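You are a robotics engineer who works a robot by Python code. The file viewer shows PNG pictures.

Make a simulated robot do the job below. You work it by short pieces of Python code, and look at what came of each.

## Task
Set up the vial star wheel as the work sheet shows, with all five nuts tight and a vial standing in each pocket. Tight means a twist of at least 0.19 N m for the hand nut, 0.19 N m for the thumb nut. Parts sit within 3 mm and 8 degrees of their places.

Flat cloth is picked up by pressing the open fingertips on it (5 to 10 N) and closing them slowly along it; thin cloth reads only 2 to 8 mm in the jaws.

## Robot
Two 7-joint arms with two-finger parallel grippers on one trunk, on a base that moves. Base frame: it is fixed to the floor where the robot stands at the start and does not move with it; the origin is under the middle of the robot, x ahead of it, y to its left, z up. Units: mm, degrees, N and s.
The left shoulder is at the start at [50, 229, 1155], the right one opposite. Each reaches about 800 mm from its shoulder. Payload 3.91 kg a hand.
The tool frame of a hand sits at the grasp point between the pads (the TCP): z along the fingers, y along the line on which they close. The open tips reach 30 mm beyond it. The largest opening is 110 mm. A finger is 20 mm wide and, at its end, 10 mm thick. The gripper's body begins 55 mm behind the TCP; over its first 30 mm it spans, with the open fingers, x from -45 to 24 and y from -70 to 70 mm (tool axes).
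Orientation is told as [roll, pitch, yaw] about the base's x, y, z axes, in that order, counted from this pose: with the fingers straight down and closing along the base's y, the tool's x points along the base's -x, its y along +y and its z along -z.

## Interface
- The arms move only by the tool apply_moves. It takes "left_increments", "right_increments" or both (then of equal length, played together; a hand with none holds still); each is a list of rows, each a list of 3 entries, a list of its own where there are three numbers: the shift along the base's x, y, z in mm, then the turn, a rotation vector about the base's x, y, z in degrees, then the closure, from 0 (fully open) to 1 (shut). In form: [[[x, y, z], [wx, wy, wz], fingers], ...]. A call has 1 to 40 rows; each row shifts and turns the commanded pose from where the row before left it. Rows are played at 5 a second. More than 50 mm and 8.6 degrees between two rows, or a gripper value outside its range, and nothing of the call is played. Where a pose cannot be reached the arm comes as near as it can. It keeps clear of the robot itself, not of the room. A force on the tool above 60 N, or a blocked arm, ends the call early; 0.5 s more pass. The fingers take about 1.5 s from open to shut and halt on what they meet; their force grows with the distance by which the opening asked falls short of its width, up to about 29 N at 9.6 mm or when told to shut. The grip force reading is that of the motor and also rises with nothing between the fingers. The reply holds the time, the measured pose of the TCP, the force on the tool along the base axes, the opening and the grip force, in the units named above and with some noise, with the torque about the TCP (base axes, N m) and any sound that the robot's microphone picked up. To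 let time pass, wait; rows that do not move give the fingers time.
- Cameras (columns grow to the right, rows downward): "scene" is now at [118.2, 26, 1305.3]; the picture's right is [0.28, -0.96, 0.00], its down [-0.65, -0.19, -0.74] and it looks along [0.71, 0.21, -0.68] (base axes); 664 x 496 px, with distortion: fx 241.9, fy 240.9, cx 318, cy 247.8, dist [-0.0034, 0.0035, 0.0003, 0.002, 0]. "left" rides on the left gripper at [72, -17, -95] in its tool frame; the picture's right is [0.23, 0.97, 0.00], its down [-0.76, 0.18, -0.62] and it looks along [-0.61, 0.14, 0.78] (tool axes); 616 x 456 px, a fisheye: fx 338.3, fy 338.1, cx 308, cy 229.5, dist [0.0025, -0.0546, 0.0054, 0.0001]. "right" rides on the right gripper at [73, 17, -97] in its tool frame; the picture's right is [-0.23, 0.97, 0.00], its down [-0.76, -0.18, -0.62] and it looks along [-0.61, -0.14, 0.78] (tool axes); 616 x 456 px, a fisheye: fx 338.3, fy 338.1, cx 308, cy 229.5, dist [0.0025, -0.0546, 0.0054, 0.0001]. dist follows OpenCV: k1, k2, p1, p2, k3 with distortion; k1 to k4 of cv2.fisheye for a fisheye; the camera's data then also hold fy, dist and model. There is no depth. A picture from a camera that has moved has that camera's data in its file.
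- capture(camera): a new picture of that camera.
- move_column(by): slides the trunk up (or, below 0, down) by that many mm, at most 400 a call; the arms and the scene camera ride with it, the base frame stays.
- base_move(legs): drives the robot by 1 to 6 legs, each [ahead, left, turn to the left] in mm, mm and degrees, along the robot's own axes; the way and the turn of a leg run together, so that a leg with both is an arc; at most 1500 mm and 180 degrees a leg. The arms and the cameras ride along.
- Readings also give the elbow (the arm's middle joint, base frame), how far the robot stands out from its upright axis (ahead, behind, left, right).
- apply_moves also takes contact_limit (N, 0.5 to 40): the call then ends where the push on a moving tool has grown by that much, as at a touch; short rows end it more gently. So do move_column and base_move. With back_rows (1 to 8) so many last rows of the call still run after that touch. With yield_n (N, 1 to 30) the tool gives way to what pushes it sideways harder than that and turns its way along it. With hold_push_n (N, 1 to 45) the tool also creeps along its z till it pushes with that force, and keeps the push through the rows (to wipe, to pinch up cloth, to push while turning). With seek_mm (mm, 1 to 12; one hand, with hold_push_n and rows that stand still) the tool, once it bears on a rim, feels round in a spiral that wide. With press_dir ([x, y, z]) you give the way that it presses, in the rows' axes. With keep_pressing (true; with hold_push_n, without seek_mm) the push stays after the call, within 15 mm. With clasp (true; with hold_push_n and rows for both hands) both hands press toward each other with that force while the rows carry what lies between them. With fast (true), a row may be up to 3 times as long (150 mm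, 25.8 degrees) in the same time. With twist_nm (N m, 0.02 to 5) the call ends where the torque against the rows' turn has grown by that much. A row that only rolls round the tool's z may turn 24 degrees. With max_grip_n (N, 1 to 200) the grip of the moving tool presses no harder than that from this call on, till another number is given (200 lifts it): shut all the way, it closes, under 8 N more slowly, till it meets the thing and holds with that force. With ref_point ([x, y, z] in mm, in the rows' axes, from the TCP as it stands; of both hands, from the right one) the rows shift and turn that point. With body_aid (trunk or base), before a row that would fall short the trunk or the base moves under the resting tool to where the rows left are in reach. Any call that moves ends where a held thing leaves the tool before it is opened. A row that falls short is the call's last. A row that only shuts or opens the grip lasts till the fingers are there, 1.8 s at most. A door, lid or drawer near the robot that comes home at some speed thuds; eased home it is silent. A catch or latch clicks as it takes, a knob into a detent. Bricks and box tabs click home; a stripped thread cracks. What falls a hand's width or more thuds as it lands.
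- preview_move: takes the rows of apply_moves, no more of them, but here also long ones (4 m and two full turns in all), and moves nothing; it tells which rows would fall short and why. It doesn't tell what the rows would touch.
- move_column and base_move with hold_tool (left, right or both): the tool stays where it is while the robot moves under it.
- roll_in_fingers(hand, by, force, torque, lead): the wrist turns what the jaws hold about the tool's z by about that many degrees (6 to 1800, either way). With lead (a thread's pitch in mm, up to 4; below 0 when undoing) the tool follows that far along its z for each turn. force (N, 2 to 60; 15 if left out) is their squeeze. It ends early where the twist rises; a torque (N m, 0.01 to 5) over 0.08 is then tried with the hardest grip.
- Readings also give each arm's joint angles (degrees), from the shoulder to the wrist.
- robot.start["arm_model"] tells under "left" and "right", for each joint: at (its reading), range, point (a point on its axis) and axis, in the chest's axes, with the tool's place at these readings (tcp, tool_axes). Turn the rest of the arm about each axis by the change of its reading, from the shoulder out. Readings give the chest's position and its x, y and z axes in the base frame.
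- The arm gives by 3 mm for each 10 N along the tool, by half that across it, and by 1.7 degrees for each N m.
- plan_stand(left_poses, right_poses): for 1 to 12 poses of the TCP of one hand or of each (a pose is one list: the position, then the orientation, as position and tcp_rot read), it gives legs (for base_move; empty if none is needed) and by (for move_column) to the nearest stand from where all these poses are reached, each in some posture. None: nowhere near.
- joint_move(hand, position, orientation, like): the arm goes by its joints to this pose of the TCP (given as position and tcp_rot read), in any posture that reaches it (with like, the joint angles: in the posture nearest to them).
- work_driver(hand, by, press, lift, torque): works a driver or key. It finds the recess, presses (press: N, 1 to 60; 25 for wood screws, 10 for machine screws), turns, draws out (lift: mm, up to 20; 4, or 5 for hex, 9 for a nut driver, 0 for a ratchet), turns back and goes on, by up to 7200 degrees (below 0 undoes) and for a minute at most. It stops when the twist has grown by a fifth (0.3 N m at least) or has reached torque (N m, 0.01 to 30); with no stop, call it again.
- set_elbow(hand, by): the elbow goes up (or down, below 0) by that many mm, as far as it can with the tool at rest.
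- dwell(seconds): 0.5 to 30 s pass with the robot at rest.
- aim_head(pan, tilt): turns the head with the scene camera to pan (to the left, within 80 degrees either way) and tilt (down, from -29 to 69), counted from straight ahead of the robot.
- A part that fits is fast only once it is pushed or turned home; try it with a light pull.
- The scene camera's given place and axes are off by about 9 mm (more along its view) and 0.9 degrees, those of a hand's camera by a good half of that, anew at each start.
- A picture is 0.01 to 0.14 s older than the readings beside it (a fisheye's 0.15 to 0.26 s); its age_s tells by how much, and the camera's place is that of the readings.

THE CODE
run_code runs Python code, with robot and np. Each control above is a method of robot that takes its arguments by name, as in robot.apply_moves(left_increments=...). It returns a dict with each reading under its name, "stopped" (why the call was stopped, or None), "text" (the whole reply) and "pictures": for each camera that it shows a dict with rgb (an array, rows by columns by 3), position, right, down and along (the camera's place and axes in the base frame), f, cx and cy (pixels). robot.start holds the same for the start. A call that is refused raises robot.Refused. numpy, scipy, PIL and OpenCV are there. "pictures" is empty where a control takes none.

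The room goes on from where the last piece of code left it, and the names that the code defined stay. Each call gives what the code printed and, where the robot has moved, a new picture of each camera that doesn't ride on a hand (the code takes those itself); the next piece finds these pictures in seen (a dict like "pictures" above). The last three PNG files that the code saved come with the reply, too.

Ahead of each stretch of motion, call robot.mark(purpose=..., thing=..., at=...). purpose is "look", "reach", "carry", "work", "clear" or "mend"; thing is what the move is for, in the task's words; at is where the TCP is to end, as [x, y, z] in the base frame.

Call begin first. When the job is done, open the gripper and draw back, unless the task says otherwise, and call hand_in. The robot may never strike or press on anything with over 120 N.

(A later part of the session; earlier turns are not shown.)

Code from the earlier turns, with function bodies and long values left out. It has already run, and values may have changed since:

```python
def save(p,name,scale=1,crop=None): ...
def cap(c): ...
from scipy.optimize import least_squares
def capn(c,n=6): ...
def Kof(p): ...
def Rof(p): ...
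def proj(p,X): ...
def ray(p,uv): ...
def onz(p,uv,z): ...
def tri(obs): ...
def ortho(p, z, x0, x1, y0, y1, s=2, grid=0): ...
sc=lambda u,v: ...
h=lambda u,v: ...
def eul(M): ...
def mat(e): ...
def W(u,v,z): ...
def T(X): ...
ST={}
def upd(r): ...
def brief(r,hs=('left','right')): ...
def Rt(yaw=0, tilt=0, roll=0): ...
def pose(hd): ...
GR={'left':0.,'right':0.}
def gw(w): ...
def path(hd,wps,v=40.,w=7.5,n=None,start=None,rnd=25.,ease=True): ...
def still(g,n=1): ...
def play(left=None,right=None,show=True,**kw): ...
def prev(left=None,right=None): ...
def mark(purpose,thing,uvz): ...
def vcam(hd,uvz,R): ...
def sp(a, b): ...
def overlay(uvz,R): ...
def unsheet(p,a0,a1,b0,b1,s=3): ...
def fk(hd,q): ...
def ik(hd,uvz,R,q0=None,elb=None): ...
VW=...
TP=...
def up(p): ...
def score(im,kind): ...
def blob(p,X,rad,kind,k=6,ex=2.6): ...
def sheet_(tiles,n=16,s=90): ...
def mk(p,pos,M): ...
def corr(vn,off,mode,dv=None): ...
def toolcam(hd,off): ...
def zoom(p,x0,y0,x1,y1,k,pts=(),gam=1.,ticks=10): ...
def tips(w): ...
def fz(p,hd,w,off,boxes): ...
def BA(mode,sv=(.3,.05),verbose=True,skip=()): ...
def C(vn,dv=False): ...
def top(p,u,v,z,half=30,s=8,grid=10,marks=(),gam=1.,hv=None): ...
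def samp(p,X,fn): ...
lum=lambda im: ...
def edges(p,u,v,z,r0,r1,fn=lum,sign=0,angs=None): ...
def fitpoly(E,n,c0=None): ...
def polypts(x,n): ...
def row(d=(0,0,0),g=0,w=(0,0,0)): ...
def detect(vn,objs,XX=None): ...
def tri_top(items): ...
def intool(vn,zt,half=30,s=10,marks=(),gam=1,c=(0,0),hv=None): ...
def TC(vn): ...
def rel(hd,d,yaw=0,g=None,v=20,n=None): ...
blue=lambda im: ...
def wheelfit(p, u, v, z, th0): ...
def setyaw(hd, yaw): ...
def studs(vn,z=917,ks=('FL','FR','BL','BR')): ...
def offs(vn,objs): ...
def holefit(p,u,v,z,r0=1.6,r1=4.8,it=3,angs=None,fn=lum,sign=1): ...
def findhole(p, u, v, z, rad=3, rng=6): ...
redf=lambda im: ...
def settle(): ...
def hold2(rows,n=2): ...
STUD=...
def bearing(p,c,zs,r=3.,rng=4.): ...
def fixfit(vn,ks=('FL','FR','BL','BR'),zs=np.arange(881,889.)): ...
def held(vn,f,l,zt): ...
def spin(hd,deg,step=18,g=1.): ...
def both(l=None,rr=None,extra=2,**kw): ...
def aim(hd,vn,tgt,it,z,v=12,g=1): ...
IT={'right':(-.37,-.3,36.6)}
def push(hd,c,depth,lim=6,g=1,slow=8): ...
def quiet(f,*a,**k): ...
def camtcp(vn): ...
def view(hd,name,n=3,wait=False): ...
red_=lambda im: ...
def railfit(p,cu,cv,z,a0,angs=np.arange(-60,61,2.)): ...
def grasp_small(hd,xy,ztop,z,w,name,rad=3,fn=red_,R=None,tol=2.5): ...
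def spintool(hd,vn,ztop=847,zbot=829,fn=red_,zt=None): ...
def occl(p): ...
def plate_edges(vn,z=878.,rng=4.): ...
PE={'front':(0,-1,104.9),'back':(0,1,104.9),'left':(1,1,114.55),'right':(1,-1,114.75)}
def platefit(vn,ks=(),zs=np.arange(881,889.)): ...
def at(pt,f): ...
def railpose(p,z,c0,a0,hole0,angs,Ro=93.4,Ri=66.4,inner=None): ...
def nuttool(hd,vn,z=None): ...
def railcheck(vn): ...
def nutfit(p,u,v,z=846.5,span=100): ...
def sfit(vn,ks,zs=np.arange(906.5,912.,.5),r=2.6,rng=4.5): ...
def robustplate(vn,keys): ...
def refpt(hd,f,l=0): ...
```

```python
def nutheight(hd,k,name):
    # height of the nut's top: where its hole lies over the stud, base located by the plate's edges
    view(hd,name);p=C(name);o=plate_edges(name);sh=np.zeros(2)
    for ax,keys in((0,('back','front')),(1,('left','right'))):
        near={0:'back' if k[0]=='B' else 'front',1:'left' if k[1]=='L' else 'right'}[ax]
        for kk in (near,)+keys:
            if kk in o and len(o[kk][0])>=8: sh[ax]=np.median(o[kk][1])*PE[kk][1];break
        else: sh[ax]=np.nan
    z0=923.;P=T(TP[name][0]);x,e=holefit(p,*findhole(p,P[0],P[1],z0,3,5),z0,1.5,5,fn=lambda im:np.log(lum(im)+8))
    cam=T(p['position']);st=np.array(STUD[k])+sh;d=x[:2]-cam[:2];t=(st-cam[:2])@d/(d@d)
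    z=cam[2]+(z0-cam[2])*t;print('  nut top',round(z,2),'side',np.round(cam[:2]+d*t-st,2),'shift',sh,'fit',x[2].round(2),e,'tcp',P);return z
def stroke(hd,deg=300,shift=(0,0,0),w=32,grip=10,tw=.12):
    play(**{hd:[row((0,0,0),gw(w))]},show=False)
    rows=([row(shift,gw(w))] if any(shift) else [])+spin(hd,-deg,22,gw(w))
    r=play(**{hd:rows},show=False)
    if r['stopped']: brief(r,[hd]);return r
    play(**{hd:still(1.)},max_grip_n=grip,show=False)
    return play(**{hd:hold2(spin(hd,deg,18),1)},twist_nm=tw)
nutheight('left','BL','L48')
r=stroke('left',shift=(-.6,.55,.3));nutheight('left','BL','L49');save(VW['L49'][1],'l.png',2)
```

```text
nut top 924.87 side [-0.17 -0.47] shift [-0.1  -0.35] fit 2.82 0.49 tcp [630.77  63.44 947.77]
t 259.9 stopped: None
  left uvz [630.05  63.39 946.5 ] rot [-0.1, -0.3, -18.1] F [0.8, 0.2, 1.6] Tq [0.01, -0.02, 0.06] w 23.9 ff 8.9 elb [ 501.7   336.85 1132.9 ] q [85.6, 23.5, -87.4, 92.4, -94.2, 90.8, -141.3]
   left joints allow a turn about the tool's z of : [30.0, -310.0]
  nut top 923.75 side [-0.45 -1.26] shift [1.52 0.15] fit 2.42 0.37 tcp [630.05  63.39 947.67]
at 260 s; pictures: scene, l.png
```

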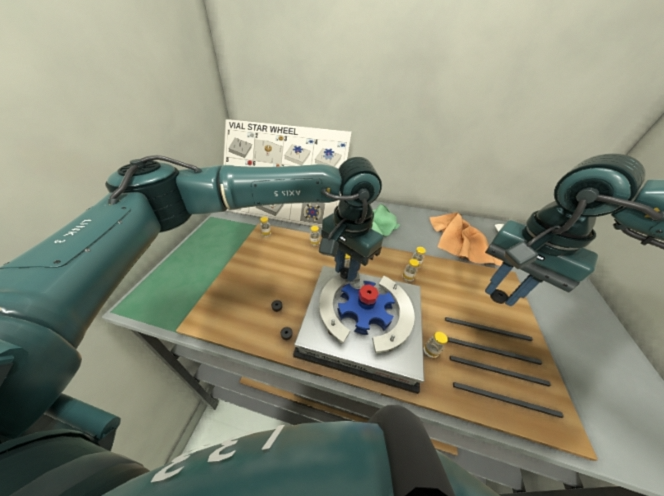

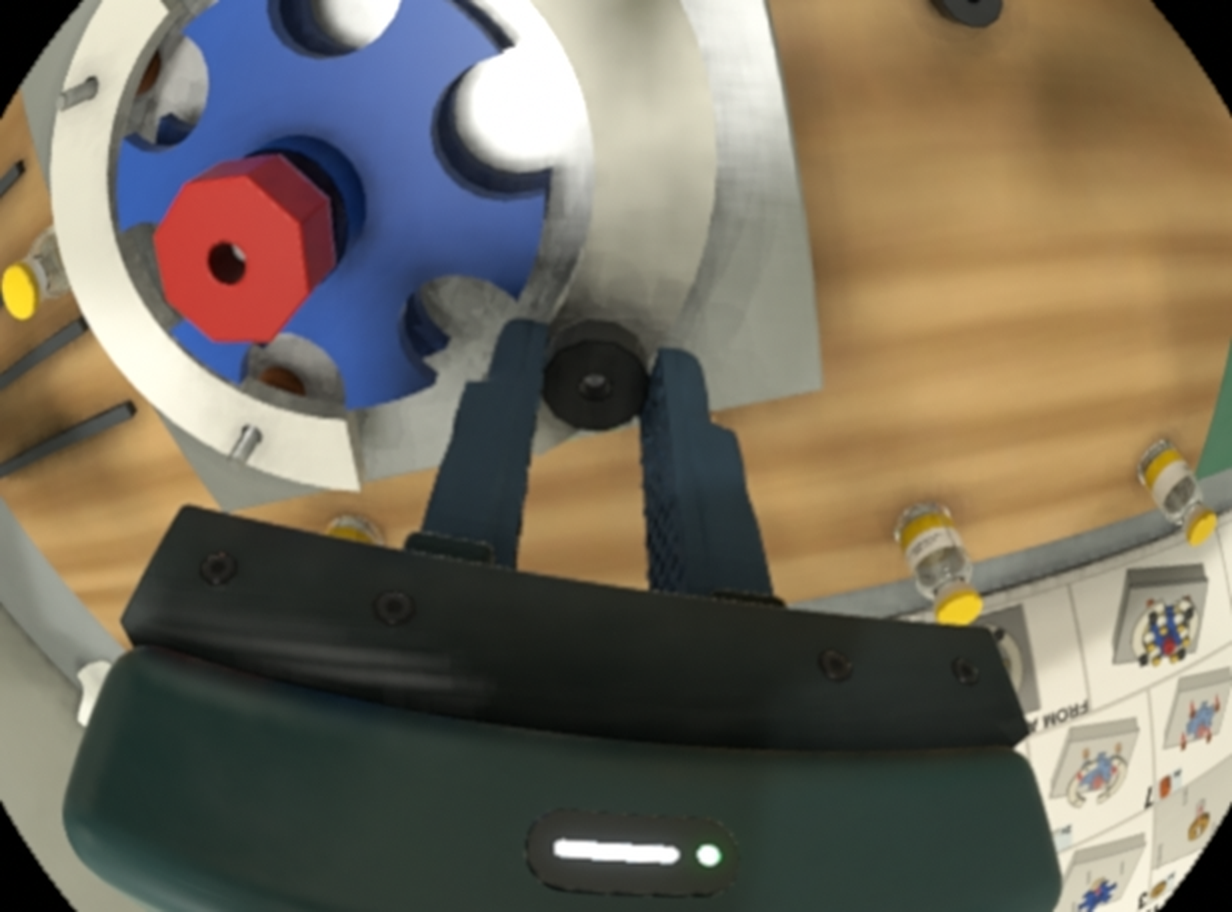

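```python
settle();print(ST['left_mean force'],ST['left_ft_torque'])
nutheight('left','BL','L50')
def faredge(hd,k,name):
    p=C(name);o=plate_edges(name);sh=np.zeros(2)
    for ax,kk in((0,'back' if k[0]=='B' else 'front'),(1,'left' if k[1]=='L' else 'right')):
        sh[ax]=np.median(o[kk][1])*PE[kk][1] if kk in o else np.nan
    cam=T(p['position']);st=np.array(STUD[k])+sh;d=st-cam[:2];D=np.linalg.norm(d);a0=np.degrees(np.arctan2(d[1],d[0]))
    E,g=edges(p,*st,922,8,18,sign=1,angs=a0+np.arange(-30,31,2.));rr_=np.median(np.hypot(*(E-st).T))
    z=cam[2]-(cam[2]-922)*(D+12.2)/(D+rr_);print('  top by far edge',round(z,2),'shift',sh,'tcp z',TP[name][0][2].round(1));return z
for n in('L47','L48','L50'): faredge('left','BL',n)
save(np.hstack([intool(n,23,22,10,gam=.45) for n in('L47','L48','L50')]),'s.png')
```

```text
[-0.27, -0.74, 0.21] [0.01, -0.05, -0.07]
  nut top 925.74 side [-0.08 -0.23] shift [-0.15 -0.65] fit 2.53 0.45 tcp [630.05  63.39 947.67]
  top by far edge 923.99 shift [-1.2 -2. ] tcp z 949.2
  top by far edge 923.36 shift [-0.1  -0.35] tcp z 947.8
  top by far edge 923.29 shift [-0.15 -0.65] tcp z 947.7
at 260 s; pictures: scene, s.png
```

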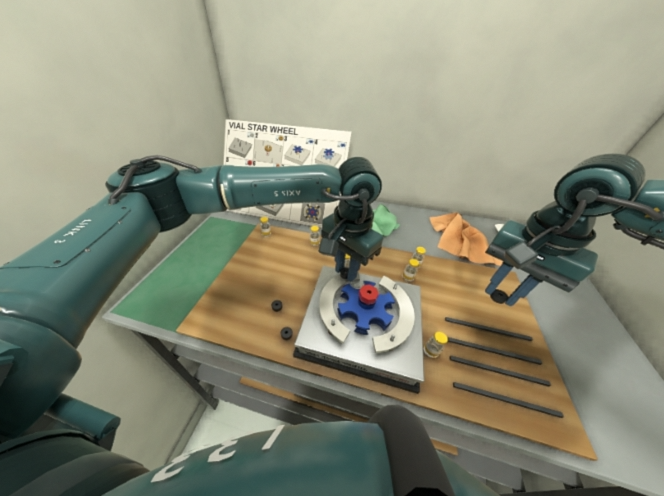

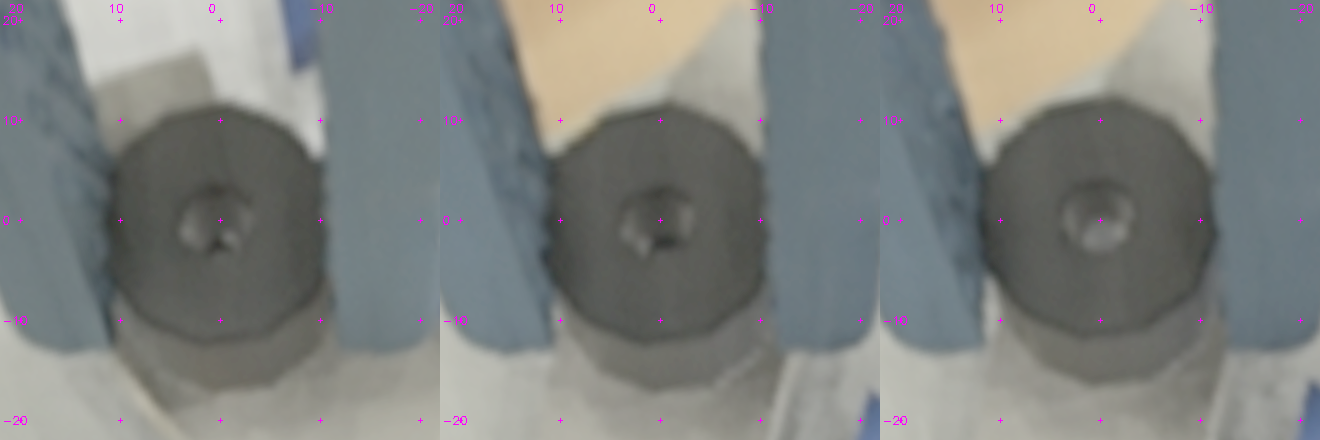

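```python
ims=[intool('L50',23,16,10,gam=.45)]
for i in range(2):
    r=stroke('left');view('left',f'L51{i}',wait=True);print(ST['left_mean force']);faredge('left','BL',f'L51{i}');ims.append(intool(f'L51{i}',23,16,10,gam=.45))
    if r['stopped']: break
save(np.hstack(ims),'s.png')
```

```text
t 269.6 stopped: None
  left uvz [629.91  63.22 946.6 ] rot [0.7, -0.5, -18.1] F [0.2, -0.2, -0.2] Tq [-0.04, -0.01, -0.04] w 23.7 ff 7.6 elb [ 504.39  335.56 1134.4 ] q [85.9, 23.3, -87.7, 92.6, -94.5, 91.0, -141.0]
   left joints allow a turn about the tool's z of : [30.0, -310.0]
[-0.07, 0.08, -0.03]
  top by far edge 921.66 shift [-0.23 -1.3 ] tcp z 947.2
t 279.5 stopped: None
  left uvz [630.24  62.84 947.3 ] rot [0.7, -0.5, -18.3] F [0.2, -0.4, 0.6] Tq [-0.02, -0.05, -0.01] w 22.9 ff 8.9 elb [ 501.34  336.11 1133.1 ] q [85.9, 23.4, -87.9, 92.8, -94.6, 90.7, -140.9]
   left joints allow a turn about the tool's z of : [30.0, -310.0]
[0.21, 0.05, 0.17]
  top by far edge 921.26 shift [ 0.3 -1.7] tcp z 947.0
at 280 s; pictures: scene, s.png
```

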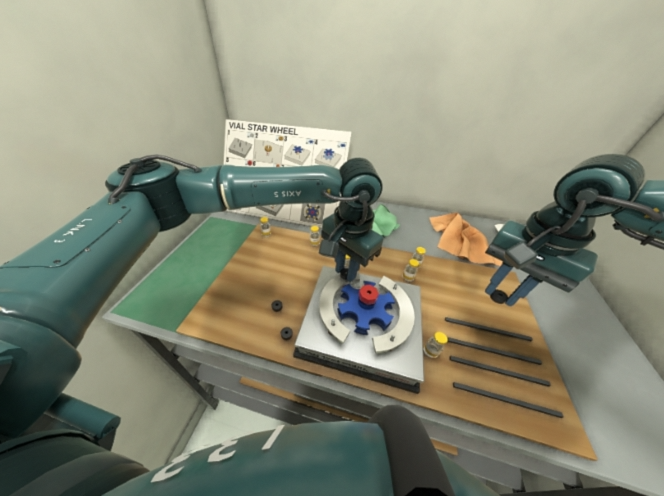

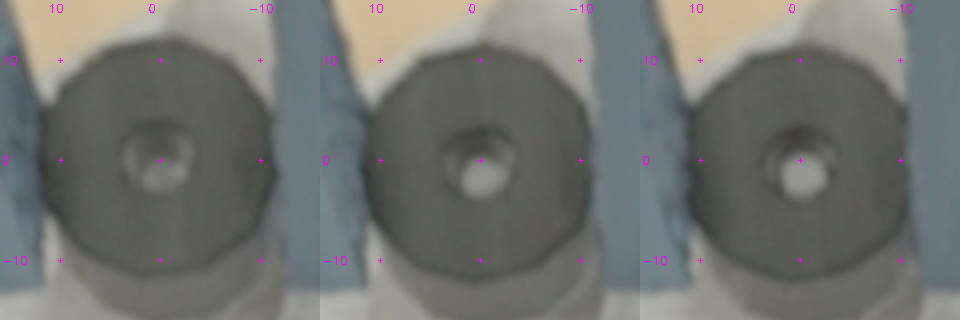

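```python
def spin(hd,deg,step=18,g=1.):
    n=int(np.ceil(abs(deg)/step))+1;w=np.ones(n);w[0]=w[-1]=.5;w=w/w.sum()*deg
    return [[[0,0,0],[0,0,-float(a)],g] for a in w]
def upright(hd,gain=.85):
    zz=pose(hd)[1][:,2];ax=np.cross(zz,[0,0,-1.]);return np.degrees(ax)*gain
def stroke(hd,deg=300,shift=(0,0,0),w=32,grip=10,tw=.12,level=False):
    play(**{hd:[row((0,0,0),gw(w))]},show=False)
    first=[]
    if any(shift) or level:
        rv=upright(hd) if level else np.zeros(3);first=[[W(*shift).tolist(),rv.tolist(),gw(w)]]
    r=play(**{hd:first+spin(hd,-deg,22,gw(w))},show=False)
    if r['stopped']: brief(r,[hd]);return r
    play(**{hd:still(1.)},max_grip_n=grip,show=False)
    return play(**{hd:hold2(spin(hd,deg,18),2)},twist_nm=tw)
print(upright('left'))
ims=[]
for i in range(2):
    r=stroke('left',level=i==0,shift=(.1,.3,0) if i==0 else (0,0,0));view('left',f'L52{i}',wait=bool(r['stopped']));faredge('left','BL',f'L52{i}');ims.append(intool(f'L52{i}',23,16,10,gam=.45))
    if r['stopped']: break
save(np.hstack(ims),'s.png')
```

```text
[-0.33  0.64  0.  ]
t 289.7 stopped: stopped in row 18 (left hand): the torque grew by the amount asked; the commanded pose is now the measured one
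  left uvz [629.75  64.38 946.8 ] rot [0.1, -0.3, 1.0] F [0.8, -0.5, -0.3] Tq [0.04, -0.05, -0.08] w 22.8 ff 8.2 elb [ 500.74  333.78 1131.2 ] q [85.6, 23.5, -87.4, 92.4, -94.3, 90.9, -122.1]
   left joints allow a turn about the tool's z of : [50.0, -290.0]
   stopped in row 18 (left hand) : the torque grew by the amount asked; the commanded pose is now the measured one
  top by far edge 920.83 shift [-0.6   0.15] tcp z 947.1
at 290 s; pictures: scene, s.png
```

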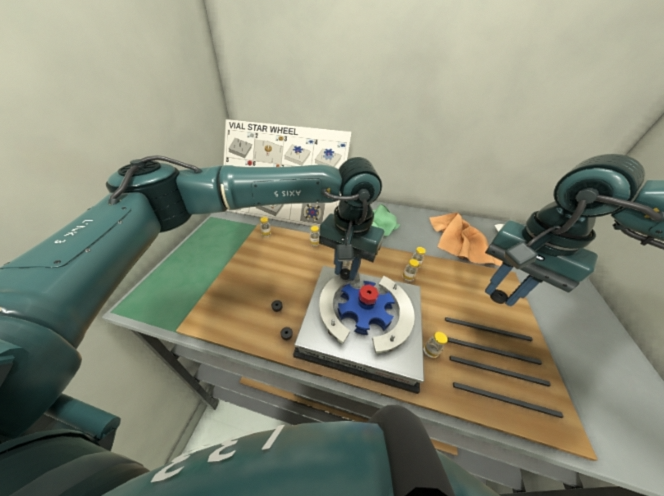

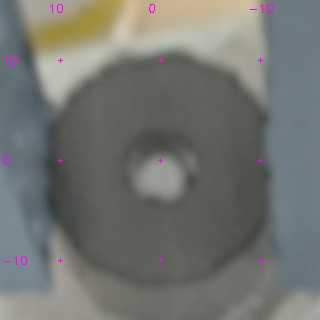

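```python
r=play(left=still(1.),max_grip_n=200)
r=upd(robot.roll_in_fingers(hand='left',by=180,force=29,torque=.3,lead=.5));brief(r,['left']);GR['left']=gw(ST['left_width'])
view('left','L53');faredge('left','BL','L53');save(VW['L53'][1],'l.png',2);save(intool('L53',25,16,10,gam=.45),'s.png')
```

```text
t 290.7 stopped: None
  left uvz [629.75  64.38 946.8 ] rot [0.0, -0.2, 1.0] F [0.3, 0.3, 0.0] Tq [-0.12, -0.03, 0.0] w 22.3 ff 28.4 elb [ 500.74  333.78 1131.2 ] q [85.6, 23.5, -87.4, 92.4, -94.2, 90.9, -122.2]
   left_mean force : [-0.07, -0.1, 0.1]
   right_mean force : [-0.19, -0.35, -0.62]
   left joints allow a turn about the tool's z of : [50.0, -290.0]
t 300.9 stopped: the twist at the wrist rose to the torque asked for
  left uvz [629.82  64.26 946.7 ] rot [0.4, -0.3, -12.9] F [0.3, 1.5, 0.5] Tq [0.03, -0.02, 0.02] w 35.3 ff 0.1 elb [ 504.21  335.19 1132.3 ] q [85.8, 23.4, -87.7, 92.4, -94.3, 90.9, -135.9]
   left_mean force : [-0.12, 0.01, 0.27]
   right_mean force : [-0.04, -0.05, -0.29]
   fingers rolled : 1.0
   strokes : 2
  top by far edge 920.83 shift [-0.58  0.27] tcp z 946.9
at 301 s; pictures: scene, l.png, s.png
```

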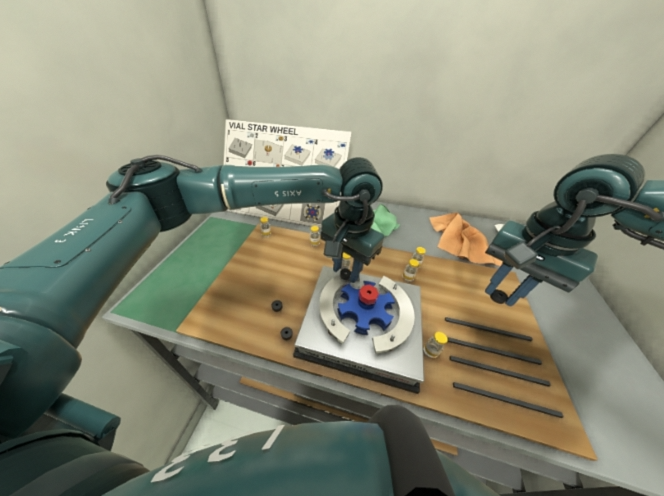

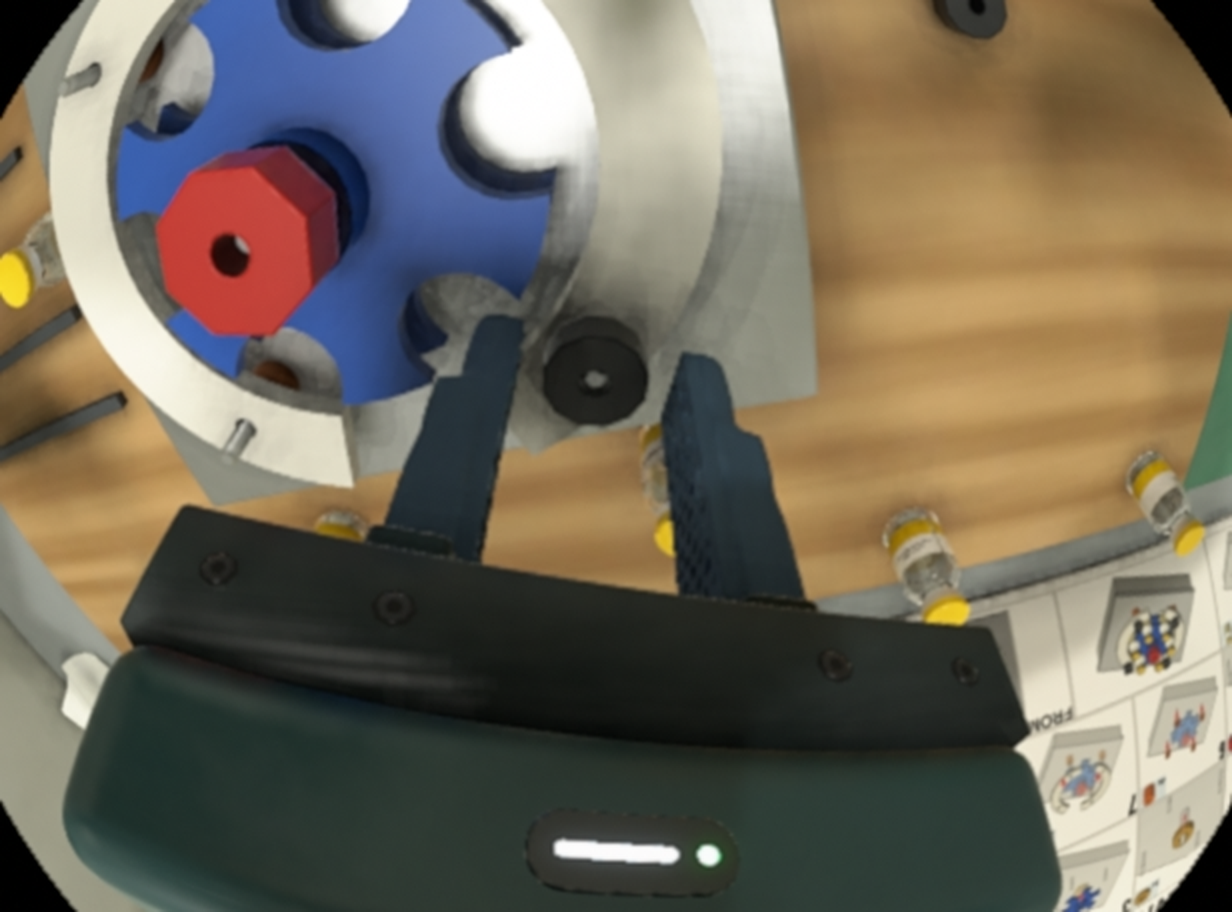

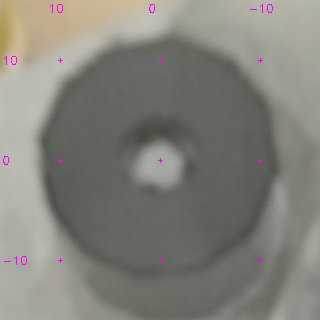

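```python
def flats(vn,z=920.8):
    p=C(vn);P=T(TP[vn][0]);cam=T(p['position']);d=P[:2]-cam[:2];a0=np.degrees(np.arctan2(d[1],d[0]))
    c=P[:2].copy()
    E,g=edges(p,*c,z,9,15,sign=1,fn=lambda im:np.log(lum(im)+30),angs=a0+np.arange(-50,51,1.))
    dd=E-c;rr_=np.hypot(*dd.T);th=np.arctan2(dd[:,1],dd[:,0]);A=np.c_[np.ones(len(th)),np.cos(th),np.sin(th),np.cos(12*th),np.sin(12*th)]
    k=least_squares(lambda c_:A@c_-rr_,np.r_[12,np.zeros(4)],loss='soft_l1',f_scale=.15).x
    fl=(np.degrees(np.arctan2(-k[4],-k[3]))/12+15)%30-15;yw=eul(TP[vn][1])[2]-12
    print(vn,'flat (table)',round(fl,1),'hand yaw',round(yw,1),'rel',round((fl-yw+15)%30-15,1),'amp',np.hypot(k[3],k[4]).round(2))
for n,z in(('L45',936.5),('L47',924),('L48',923.4),('L50',923),('L510',922),('L511',921.3),('L520',920.8),('L53',920.8)): flats(n,z)
save(np.hstack([top(C(n),630.5,64,920.8,18,16,5,gam=.45) for n in('L520','L53')]),'s.png')
```

```text
L45 flat (table) 3.1 hand yaw -90.0 rel 3.0 amp 0.11
L47 flat (table) 12.1 hand yaw -90.0 rel 12.1 amp 0.1
L48 flat (table) 10.6 hand yaw -30.0 rel 10.6 amp 0.18
L50 flat (table) 9.9 hand yaw -30.0 rel 9.9 amp 0.11
L510 flat (table) 14.4 hand yaw -30.3 rel 14.6 amp 0.13
L511 flat (table) 12.5 hand yaw -30.1 rel 12.7 amp 0.14
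L520 flat (table) -3.1 hand yaw -11.0 rel 7.9 amp 0.13
L53 flat (table) 14.7 hand yaw -24.9 rel 9.6 amp 0.15
at 301 s; pictures: s.png
```

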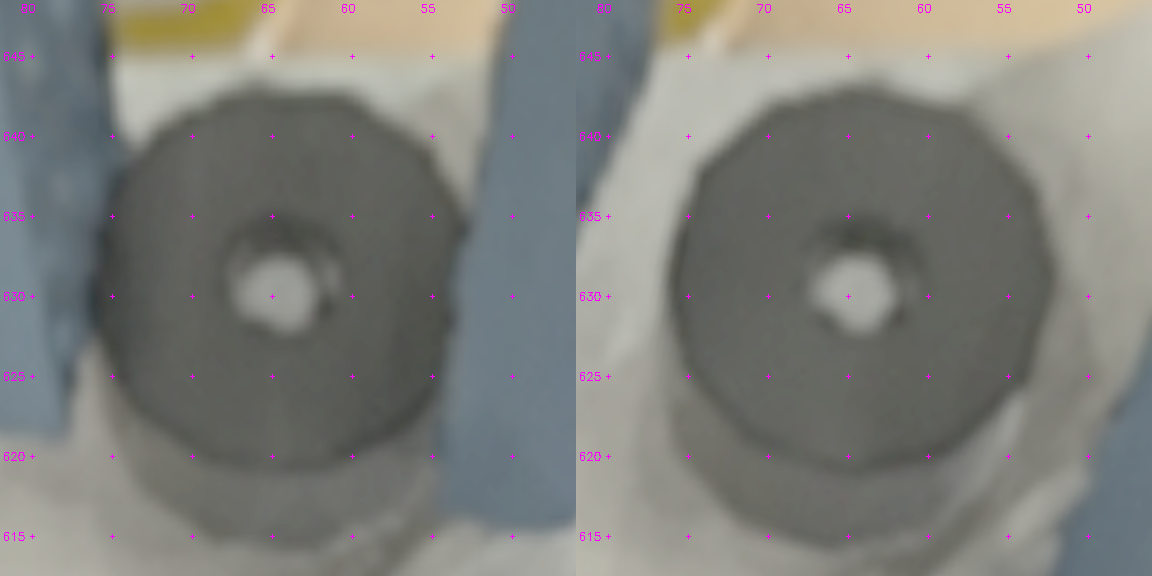

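```python
def nuttool(hd,vn,z=None):
    q=TC(vn);z=TP[vn][0][2] if z is None else z;zt=z-845
    xs,e=holefit(q,*findhole(q,0,0,-zt),-zt,1.5,5,fn=lambda im:np.log(lum(im)+8));print('  nut in tool',xs,e,zt);return (xs[0],xs[1],z-829)
IT['right']=nuttool('right','R29',871.3)
mark('carry','thumb nut onto the back right stud',(*STUD['BR'],952))
l=path('left',[((630,64.3,985),Rt(-15),None),((570,185,975),Rt(95),gw(40)),((556.5,201.8,905),Rt(123),gw(40))],v=30,w=7.8)
rr=still(1.,3)+path('right',[((631.5,-60,995),Rt(42),1),((631.8,-43.6,990),Rt(49),1)],v=28,w=7.5)
print(len(l),len(rr));prev(l,rr)
r=both(l,rr)
L54=view('left','L54');R30=view('right','R30');save(R30,'r.png',2)
x2,fl=nutfit(C('L54'),556.5,201.8,845,span=85)
robustplate('R30',('back','right','left','front'));print(held('R30',*IT['right']))
save(np.vstack([np.hstack([top(C('R30'),*STUD[k],z,10,16,5,gam=.8,marks=[(*STUD[k],2.6)]) for k in('BR','FR','BL')]) for z in(904.5,918.5)]),'s.png')
```

```text
nut in tool [ 0.45 -0.31  3.3 ] 0.05 26.299999999999955
21 16
every row is in reach
t 305.6 stopped: None
  left uvz [557.84 200.81 906.3 ] rot [0.1, 0.1, 134.9] F [-0.2, -0.2, -1.0] Tq [-0.01, -0.03, 0.01] w 39.5 ff 0.1 elb [ 411.   464.7 1115.4] q [78.8, 52.2, -88.3, 116.8, -99.3, 86.7, 7.8]
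  right uvz [631.27 -43.4  990.  ] rot [0.0, 0.0, 61.0] F [-0.5, 0.0, 0.1] Tq [0.0, -0.01, -0.03] w 22.7 ff 29.1 elb [ 504.96 -317.32 1168.6 ] q [92.4, 20.7, -88.7, 90.0, -87.8, 92.1, -159.6]
   left_mean force : [-0.07, 0.1, 0.01]
   right_mean force : [0.28, -0.07, -0.06]
   left joints allow a turn about the tool's z of : [180.0, -160.0]
   right joints allow a turn about the tool's z of : [330.0, -10.0]
  nut [555.93 202.33   2.97] 0.08 flat 2.8 amp 0.06
  edges {'back': (-0.55, 17), 'right': (2.25, 18), 'left': (2.5, 26)}
[631.83 -43.27 947.88]
at 306 s; pictures: scene, r.png, s.png
```

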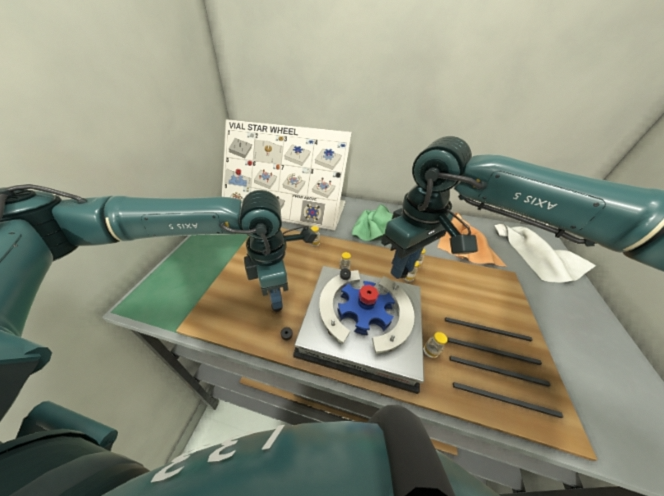

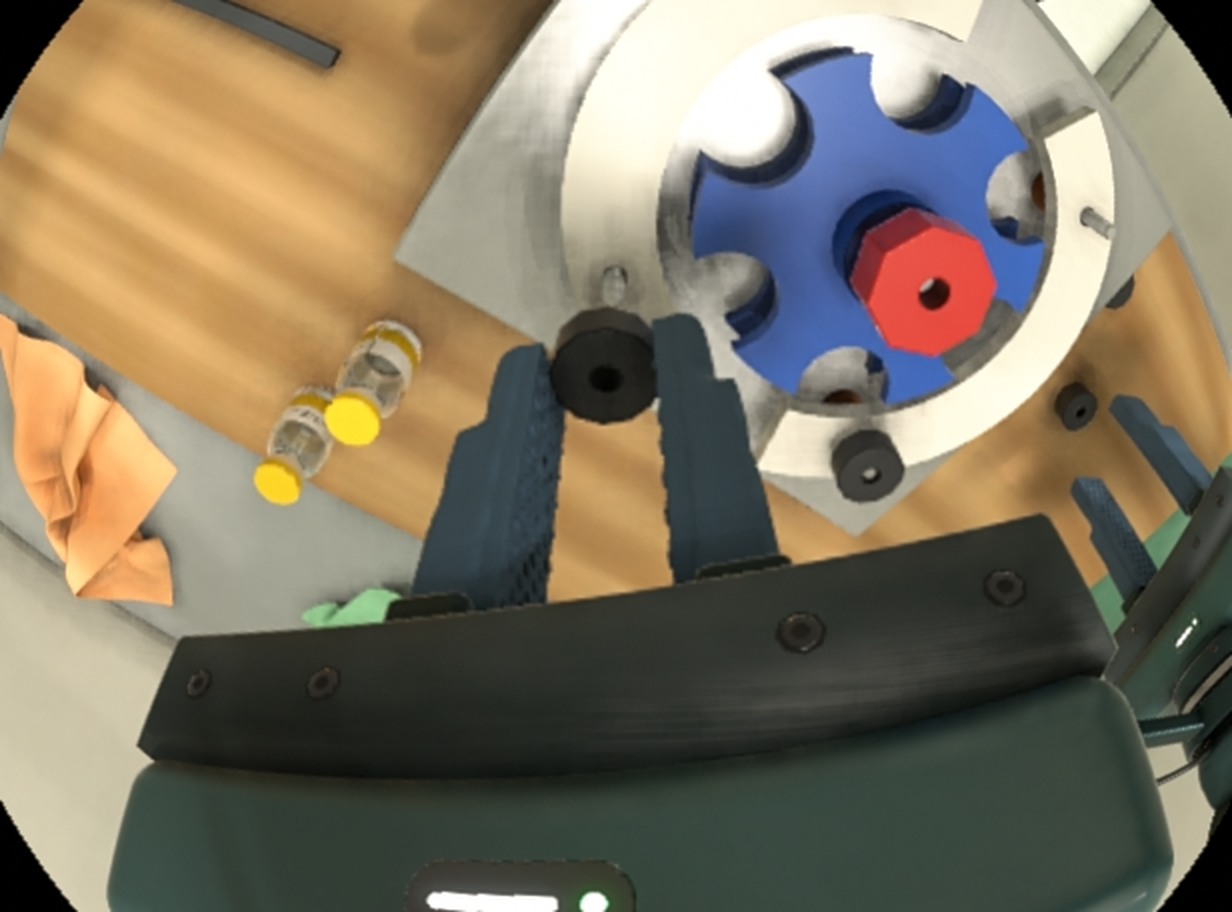

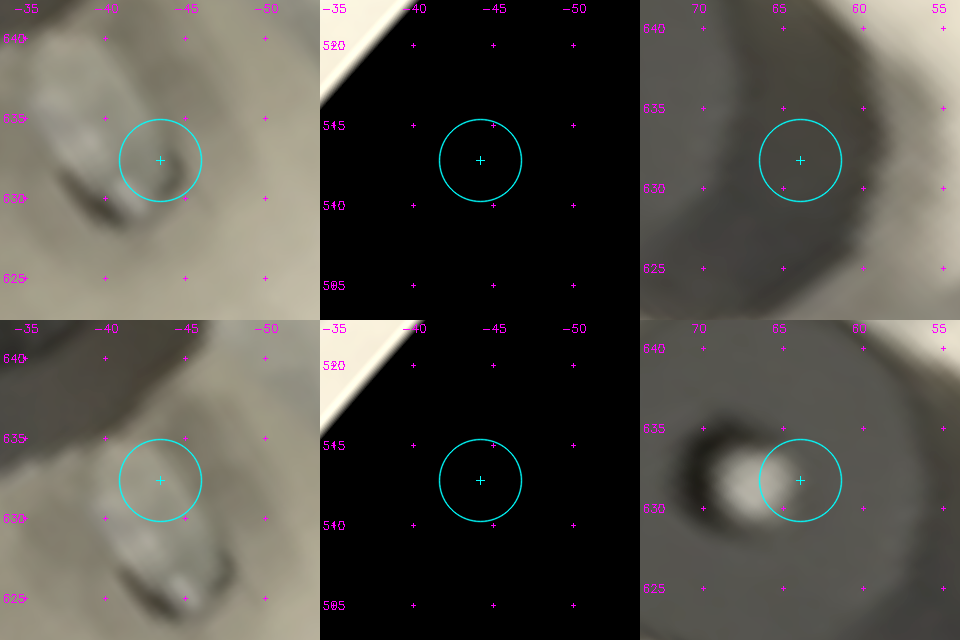

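```python
def edgestud(vn,k):
    o=plate_edges(vn);sh=np.zeros(2)
    for ax,kk in((0,'back' if k[0]=='B' else 'front'),(1,'left' if k[1]=='L' else 'right')):
        sh[ax]=np.median(o[kk][1])*PE[kk][1] if kk in o and len(o[kk][0])>=6 else np.nan
    print('  edge shift',sh,{a:len(b[0]) for a,b in o.items()});return np.array(STUD[k])+sh
rr=aim('right','R30',(631.8,-41.35),IT['right'],964)
l=path('left',[((x2[0],x2[1],870.5),Rt(123),gw(36))],v=12)
r=both(l,rr)
L55=view('left','L55');R31=view('right','R31');x2,fl=nutfit(C('L55'),556,202,845,span=60)
c=edgestud('R31','BR')+[-.1,-.1]-held('R31',*IT['right'])[:2];print('corr',c)
```

```text
correction [-0.03  1.92]
t 307.1 stopped: None
  left uvz [554.48 201.83 869.  ] rot [0.1, 0.0, 134.8] F [0.4, -0.7, -0.7] Tq [0.0, 0.03, -0.02] w 36.8 ff 0.1 elb [ 410.9   464.72 1102.9 ] q [74.8, 51.7, -90.4, 115.4, -103.8, 83.0, 7.5]
  right uvz [631.68 -41.95 963.9 ] rot [0.0, 0.0, 61.0] F [0.0, 0.3, 0.7] Tq [-0.02, 0.01, -0.02] w 22.7 ff 28.6 elb [ 507.93 -312.94 1155.5 ] q [90.0, 20.3, -90.2, 89.8, -90.1, 89.8, -159.5]
   left_mean force : [0.03, 0.04, -0.36]
   right_mean force : [0.4, 0.05, -0.19]
   left joints allow a turn about the tool's z of : [180.0, -170.0]
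   right joints allow a turn about the tool's z of : [330.0, -10.0]
  nut [553.93 202.41   3.02] 0.07 flat 1.9 amp 0.17
  edge shift [-0.8  2. ] {'back': 13, 'left': 16, 'right': 18}
corr [-0.7   0.32]
at 307 s; pictures: scene
```

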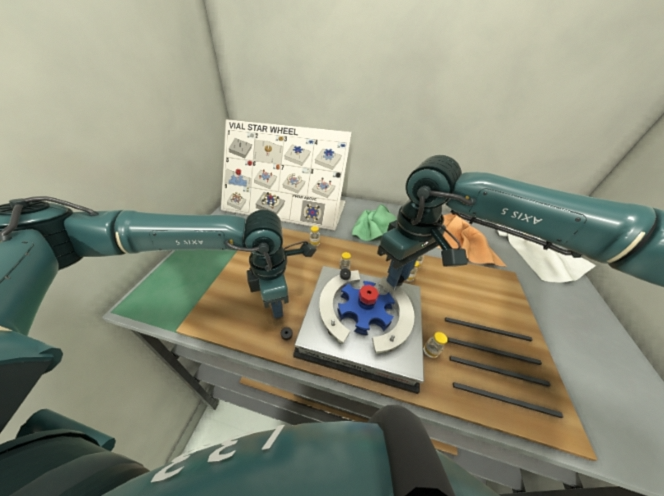

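```python
r=play(left=still(1.),right=[row((c[0],c[1],0),1)],max_grip_n=200,show=False)
mark('work','thumb nut on the back right stud',(*STUD['BR'],948))
def setnut(hd,c=(0,0)):
    r=play(**{hd:[row((c[0],c[1],-1.5),1)]+[row((0,0,-1.5),1)]*3+[row((0,0,-2),1)]*6},contact_limit=4)
    zb=ST[hd+'_position'][2]-IT[hd][2];print('  nut bottom',zb)
    if zb>913:
        r=play(**{hd:still(1.,3)},hold_push_n=5,seek_mm=2);zb=ST[hd+'_position'][2]-IT[hd][2];print('  nut bottom',zb)
    return zb
zb=setnut('right')
view('left','L56');print(ST['left_width'],ST['left_finger_force']);IT['left']=nuttool('left','L56',(TP['L55'][0][2]+TP['L56'][0][2])/2)
view('right','R32');save(VW['R32'][1],'r.png',2);print(edgestud('R32','BR')-held('R32',*IT['right'])[:2])
```

```text
t 310.4 stopped: stopped in row 10 (right hand): the force on the tool changed by as much as was asked; the commanded pose now lies on the row's line, as far along as the tool got
  right uvz [631.21 -42.26 951.1 ] rot [0.0, 0.0, 61.0] F [0.0, -0.2, 0.3] Tq [0.01, -0.05, 0.03] w 22.2 ff 29.0 elb [ 506.99 -313.56 1149.  ] q [88.9, 20.5, -91.0, 90.0, -91.1, 88.7, -159.4]
   right joints allow a turn about the tool's z of : [330.0, -10.0]
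   stopped in row 10 (right hand) : the force on the tool changed by as much as was asked; the commanded pose now lies on the row's line, as far along as the tool got
  nut bottom 908.8000000000001
22.7 29.2
  nut in tool [0.95 0.5  3.09] 0.07 24.533711357958282
  edge shift [-0.65  2.63] {'back': 14, 'left': 13, 'right': 18}
[0.02 1.38]
at 310 s; pictures: scene, r.png
```

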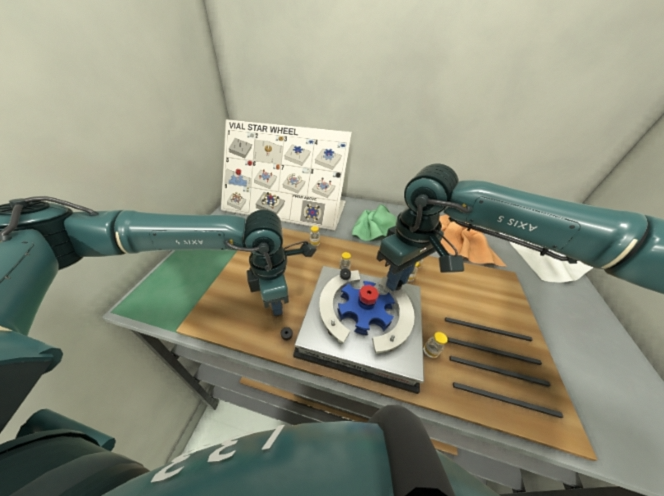

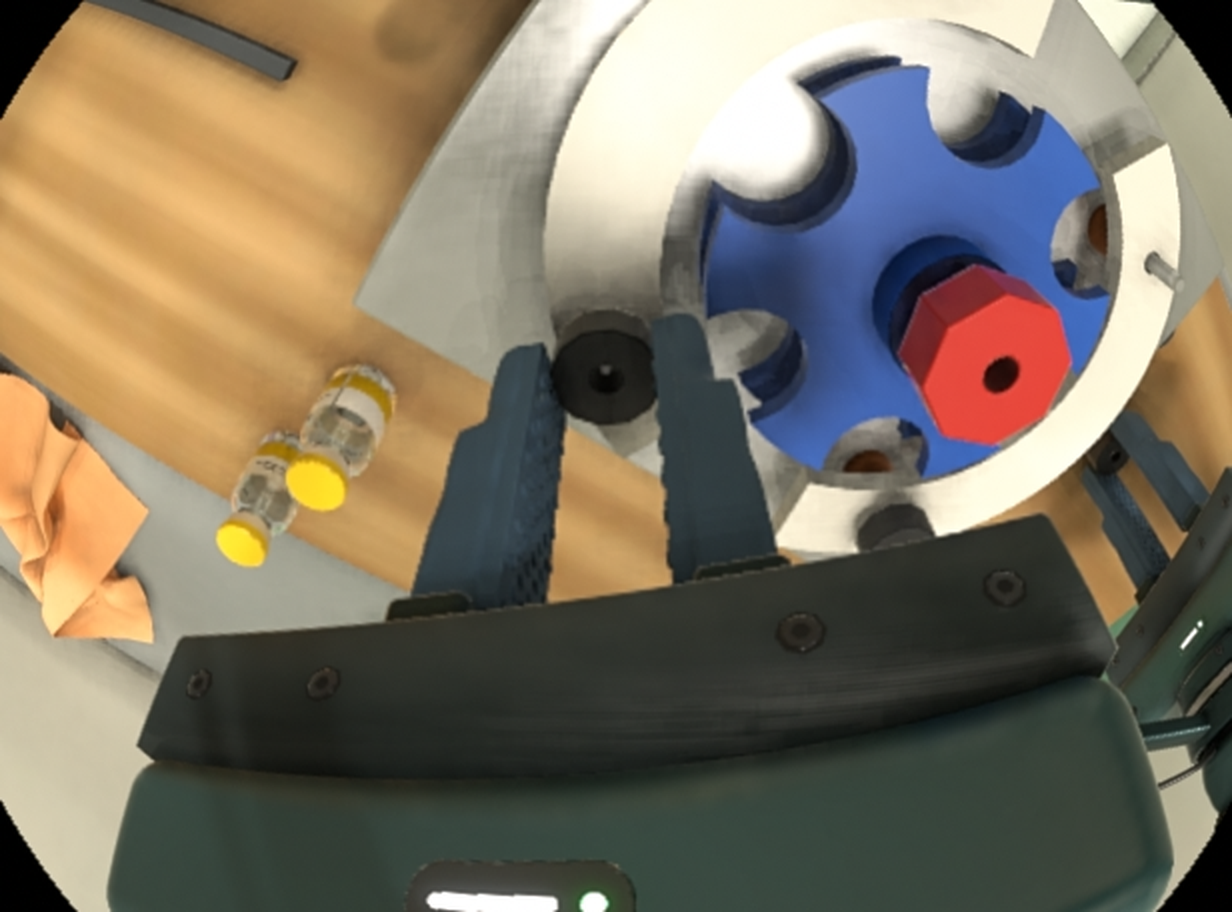

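```python
def startnut(hd,f):
    return play(**{hd:hold2(spin(hd,300))},hold_push_n=2.5,twist_nm=.18,ref_point=refpt(hd,f))
r=startnut('right',-.3)
view('right','R33');faredge('right','BR','R33')
if not r['stopped']:
    dz=min(0,948.2-TP['R33'][0][2]);print('dz',dz)
    r=stroke('right',shift=(0,0,dz),level=True);view('right','R34',wait=bool(r['stopped']));faredge('right','BR','R34')
save(np.hstack([intool(n,25,16,10,gam=.45) for n in('R32','R33','R34')]),'s.png')
```

```text
t 314.5 stopped: None
  right uvz [629.27 -43.18 950.5 ] rot [0.1, 0.2, 120.8] F [1.5, -2.7, 2.5] Tq [-0.05, 0.12, 0.06] w 22.2 ff 28.9 elb [ 505.28 -316.78 1129.1 ] q [84.4, 20.2, -85.3, 90.0, -95.4, 93.0, 140.7]
   left_mean force : [0.43, 0.16, -0.19]
   right_mean force : [1.35, -2.95, 1.94]
   right joints allow a turn about the tool's z of : [30.0, -310.0]
  top by far edge 921.93 shift [-2.8   2.38] tcp z 950.5
dz -2.2696118199670536
t 324.0 stopped: None
  right uvz [629.46 -42.81 947.8 ] rot [-0.2, 0.0, 120.5] F [1.2, -1.0, -0.6] Tq [-0.06, -0.05, -0.01] w 24.4 ff 8.9 elb [ 504.68 -315.73 1123.5 ] q [83.7, 20.3, -84.7, 90.2, -96.1, 93.1, 140.9]
   left_mean force : [0.1, 0.36, 0.16]
   right_mean force : [1.93, -2.27, -0.09]
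   right joints allow a turn about the tool's z of : [30.0, -310.0]
  top by far edge 921.73 shift [-2.35  2.55] tcp z 947.2
at 324 s; pictures: scene, s.png
```

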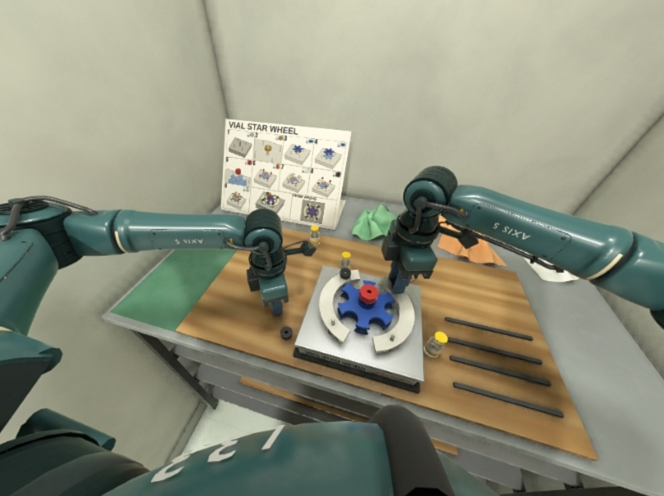

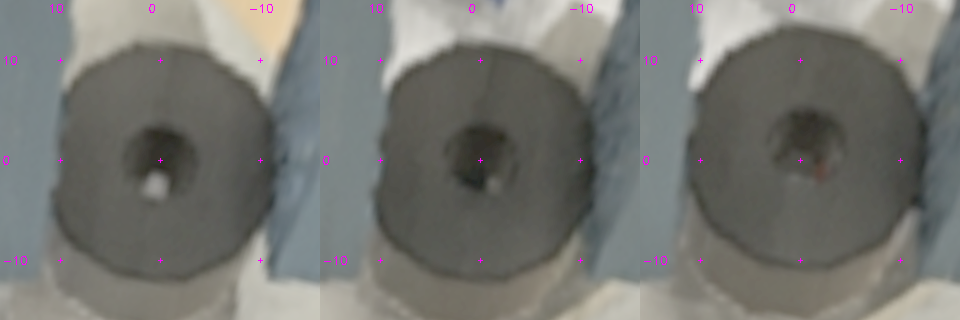

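```python
def rundown(hd,k,tag,n=3):
    ims=[]
    for i in range(n):
        F=T(np.array(ST[hd+'_mean force'],float));sh=(F[0]*.13,F[1]*.13,0) if np.hypot(*F[:2])>1.8 else (0,0,0)
        r=stroke(hd,shift=sh,level=np.linalg.norm(upright(hd))>.5);view(hd,f'{tag}{i}',wait=bool(r['stopped']));faredge(hd,k,f'{tag}{i}');ims.append(intool(f'{tag}{i}',25,16,10,gam=.45))
        if r['stopped']: break
    save(np.hstack(ims),'s.png');return r,f'{tag}{i}'
r,last=rundown('right','BR','R35')
```

```text
t 333.9 stopped: None
  right uvz [630.51 -43.13 946.6 ] rot [-0.1, 0.0, 120.5] F [0.4, -2.4, 0.4] Tq [-0.03, -0.08, -0.03] w 22.6 ff 8.6 elb [ 507.44 -319.59 1125.6 ] q [84.0, 20.5, -85.4, 90.1, -95.7, 92.5, 140.6]
   left_mean force : [0.3, 0.14, 0.03]
   right_mean force : [1.83, -3.3, -0.16]
   right joints allow a turn about the tool's z of : [30.0, -310.0]
  top by far edge 920.85 shift [-1.95  3.13] tcp z 946.3
t 343.6 stopped: None
  right uvz [630.46 -43.84 945.6 ] rot [-0.1, -0.4, 120.7] F [-0.1, 0.5, -1.8] Tq [0.0, -0.02, -0.01] w 24.2 ff 8.6 elb [ 505.3  -313.81 1125.8 ] q [83.7, 20.6, -85.2, 90.2, -95.8, 92.2, 140.5]
   left_mean force : [0.29, 0.04, 0.13]
   right_mean force : [-0.25, -0.08, 0.09]
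   right joints allow a turn about the tool's z of : [30.0, -310.0]
  top by far edge 920.11 shift [-1.85  1.6 ] tcp z 945.8
t 353.4 stopped: stopped in row 18 (right hand): the torque grew by the amount asked; the commanded pose is now the measured one
  right uvz [630.15 -43.36 946.2 ] rot [0.0, -0.2, 144.1] F [-0.2, -1.3, 0.1] Tq [-0.03, 0.03, -0.09] w 22.7 ff 7.4 elb [ 505.47 -318.76 1127.2 ] q [85.3, 20.5, -86.6, 90.1, -94.2, 91.6, 117.1]
   right joints allow a turn about the tool's z of : [50.0, -280.0]
   stopped in row 18 (right hand) : the torque grew by the amount asked; the commanded pose is now the measured one
  top by far edge 919.73 shift [-2.43  1.9 ] tcp z 946.2
at 354 s; pictures: scene, s.png
```

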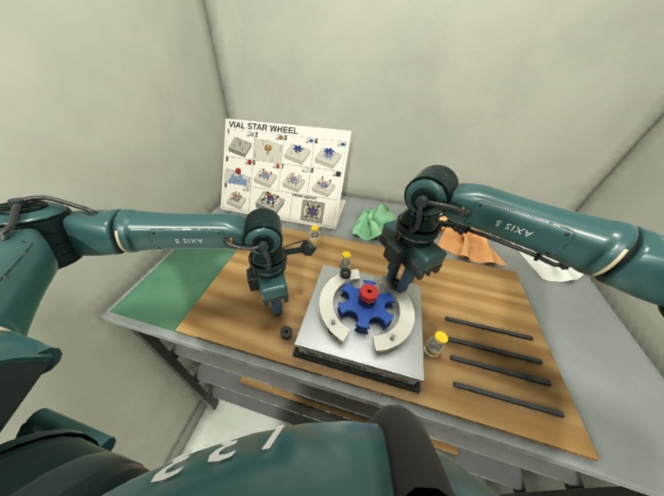

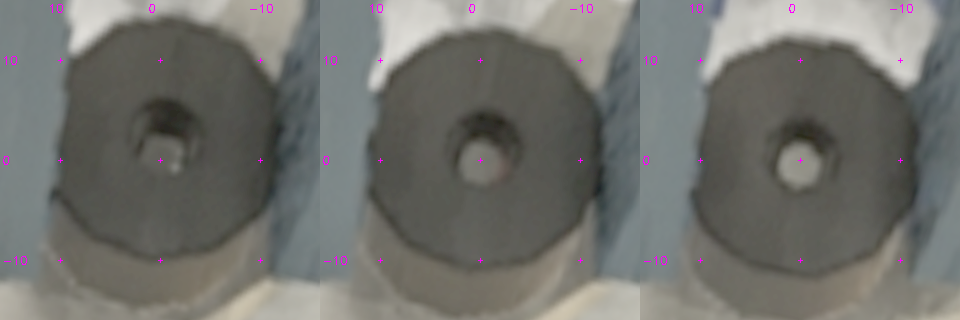

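```python
def flats(vn,z=920.5):
    p=C(vn);P=T(TP[vn][0]);cam=T(p['position']);d=P[:2]-cam[:2];a0=np.degrees(np.arctan2(d[1],d[0]))
    c=P[:2].copy()
    E,g=edges(p,*c,z,9,15.5,sign=1,fn=lambda im:np.log(lum(im)+30),angs=a0+np.arange(-50,51,1.))
    dd=E-c;rr_=np.hypot(*dd.T);th=np.arctan2(dd[:,1],dd[:,0]);A=np.c_[np.ones(len(th)),np.cos(th),np.sin(th),np.cos(12*th),np.sin(12*th)]
    k=least_squares(lambda c_:A@c_-rr_,np.r_[12,np.zeros(4)],loss='soft_l1',f_scale=.15).x
    fl=(np.degrees(np.arctan2(-k[4],-k[3]))/12+15)%30-15;yw=eul(TP[vn][1])[2]-12
    print(vn,'flat (table)',round(fl,1),'hand yaw',round(yw,1),'rel',round((fl-yw+15)%30-15,1),'amp',np.hypot(k[3],k[4]).round(2))
def tighten(hd,k,last,name):
    play(**{hd:still(1.)},max_grip_n=200,show=False)
    r=upd(robot.roll_in_fingers(hand=hd,by=180,force=29,torque=.3,lead=.5));brief(r,[hd]);GR[hd]=gw(ST[hd+'_width'])
    view(hd,name);faredge(hd,k,name);flats(last);flats(name)
    save(np.hstack([top(C(n),*T(TP[n][0])[:2],920.5,18,16,5,gam=.45) for n in(last,name)]),'s.png');save(VW[name][1],'l.png',2);return r
r=tighten('right','BR',last,'R36')
```

```text
t 364.2 stopped: the twist at the wrist rose to the torque asked for
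  right uvz [630.12 -43.05 946.2 ] rot [0.0, -0.1, 127.2] F [0.0, -0.1, -0.8] Tq [0.01, 0.01, 0.01] w 35.0 ff 0.2 elb [ 503.38 -315.14 1123.8 ] q [85.0, 20.4, -86.1, 90.0, -94.6, 92.1, 134.0]
   left_mean force : [0.11, 0.07, 0.05]
   right_mean force : [0.06, -0.03, -0.08]
   fingers rolled : 1.0
   strokes : 2
  top by far edge 919.58 shift [-2.08  1.95] tcp z 946.4
R352 flat (table) 3.3 hand yaw 132.2 rel -8.9 amp 0.17
R36 flat (table) -12.7 hand yaw 115.2 rel -7.9 amp 0.18
at 364 s; pictures: scene, s.png, l.png
```

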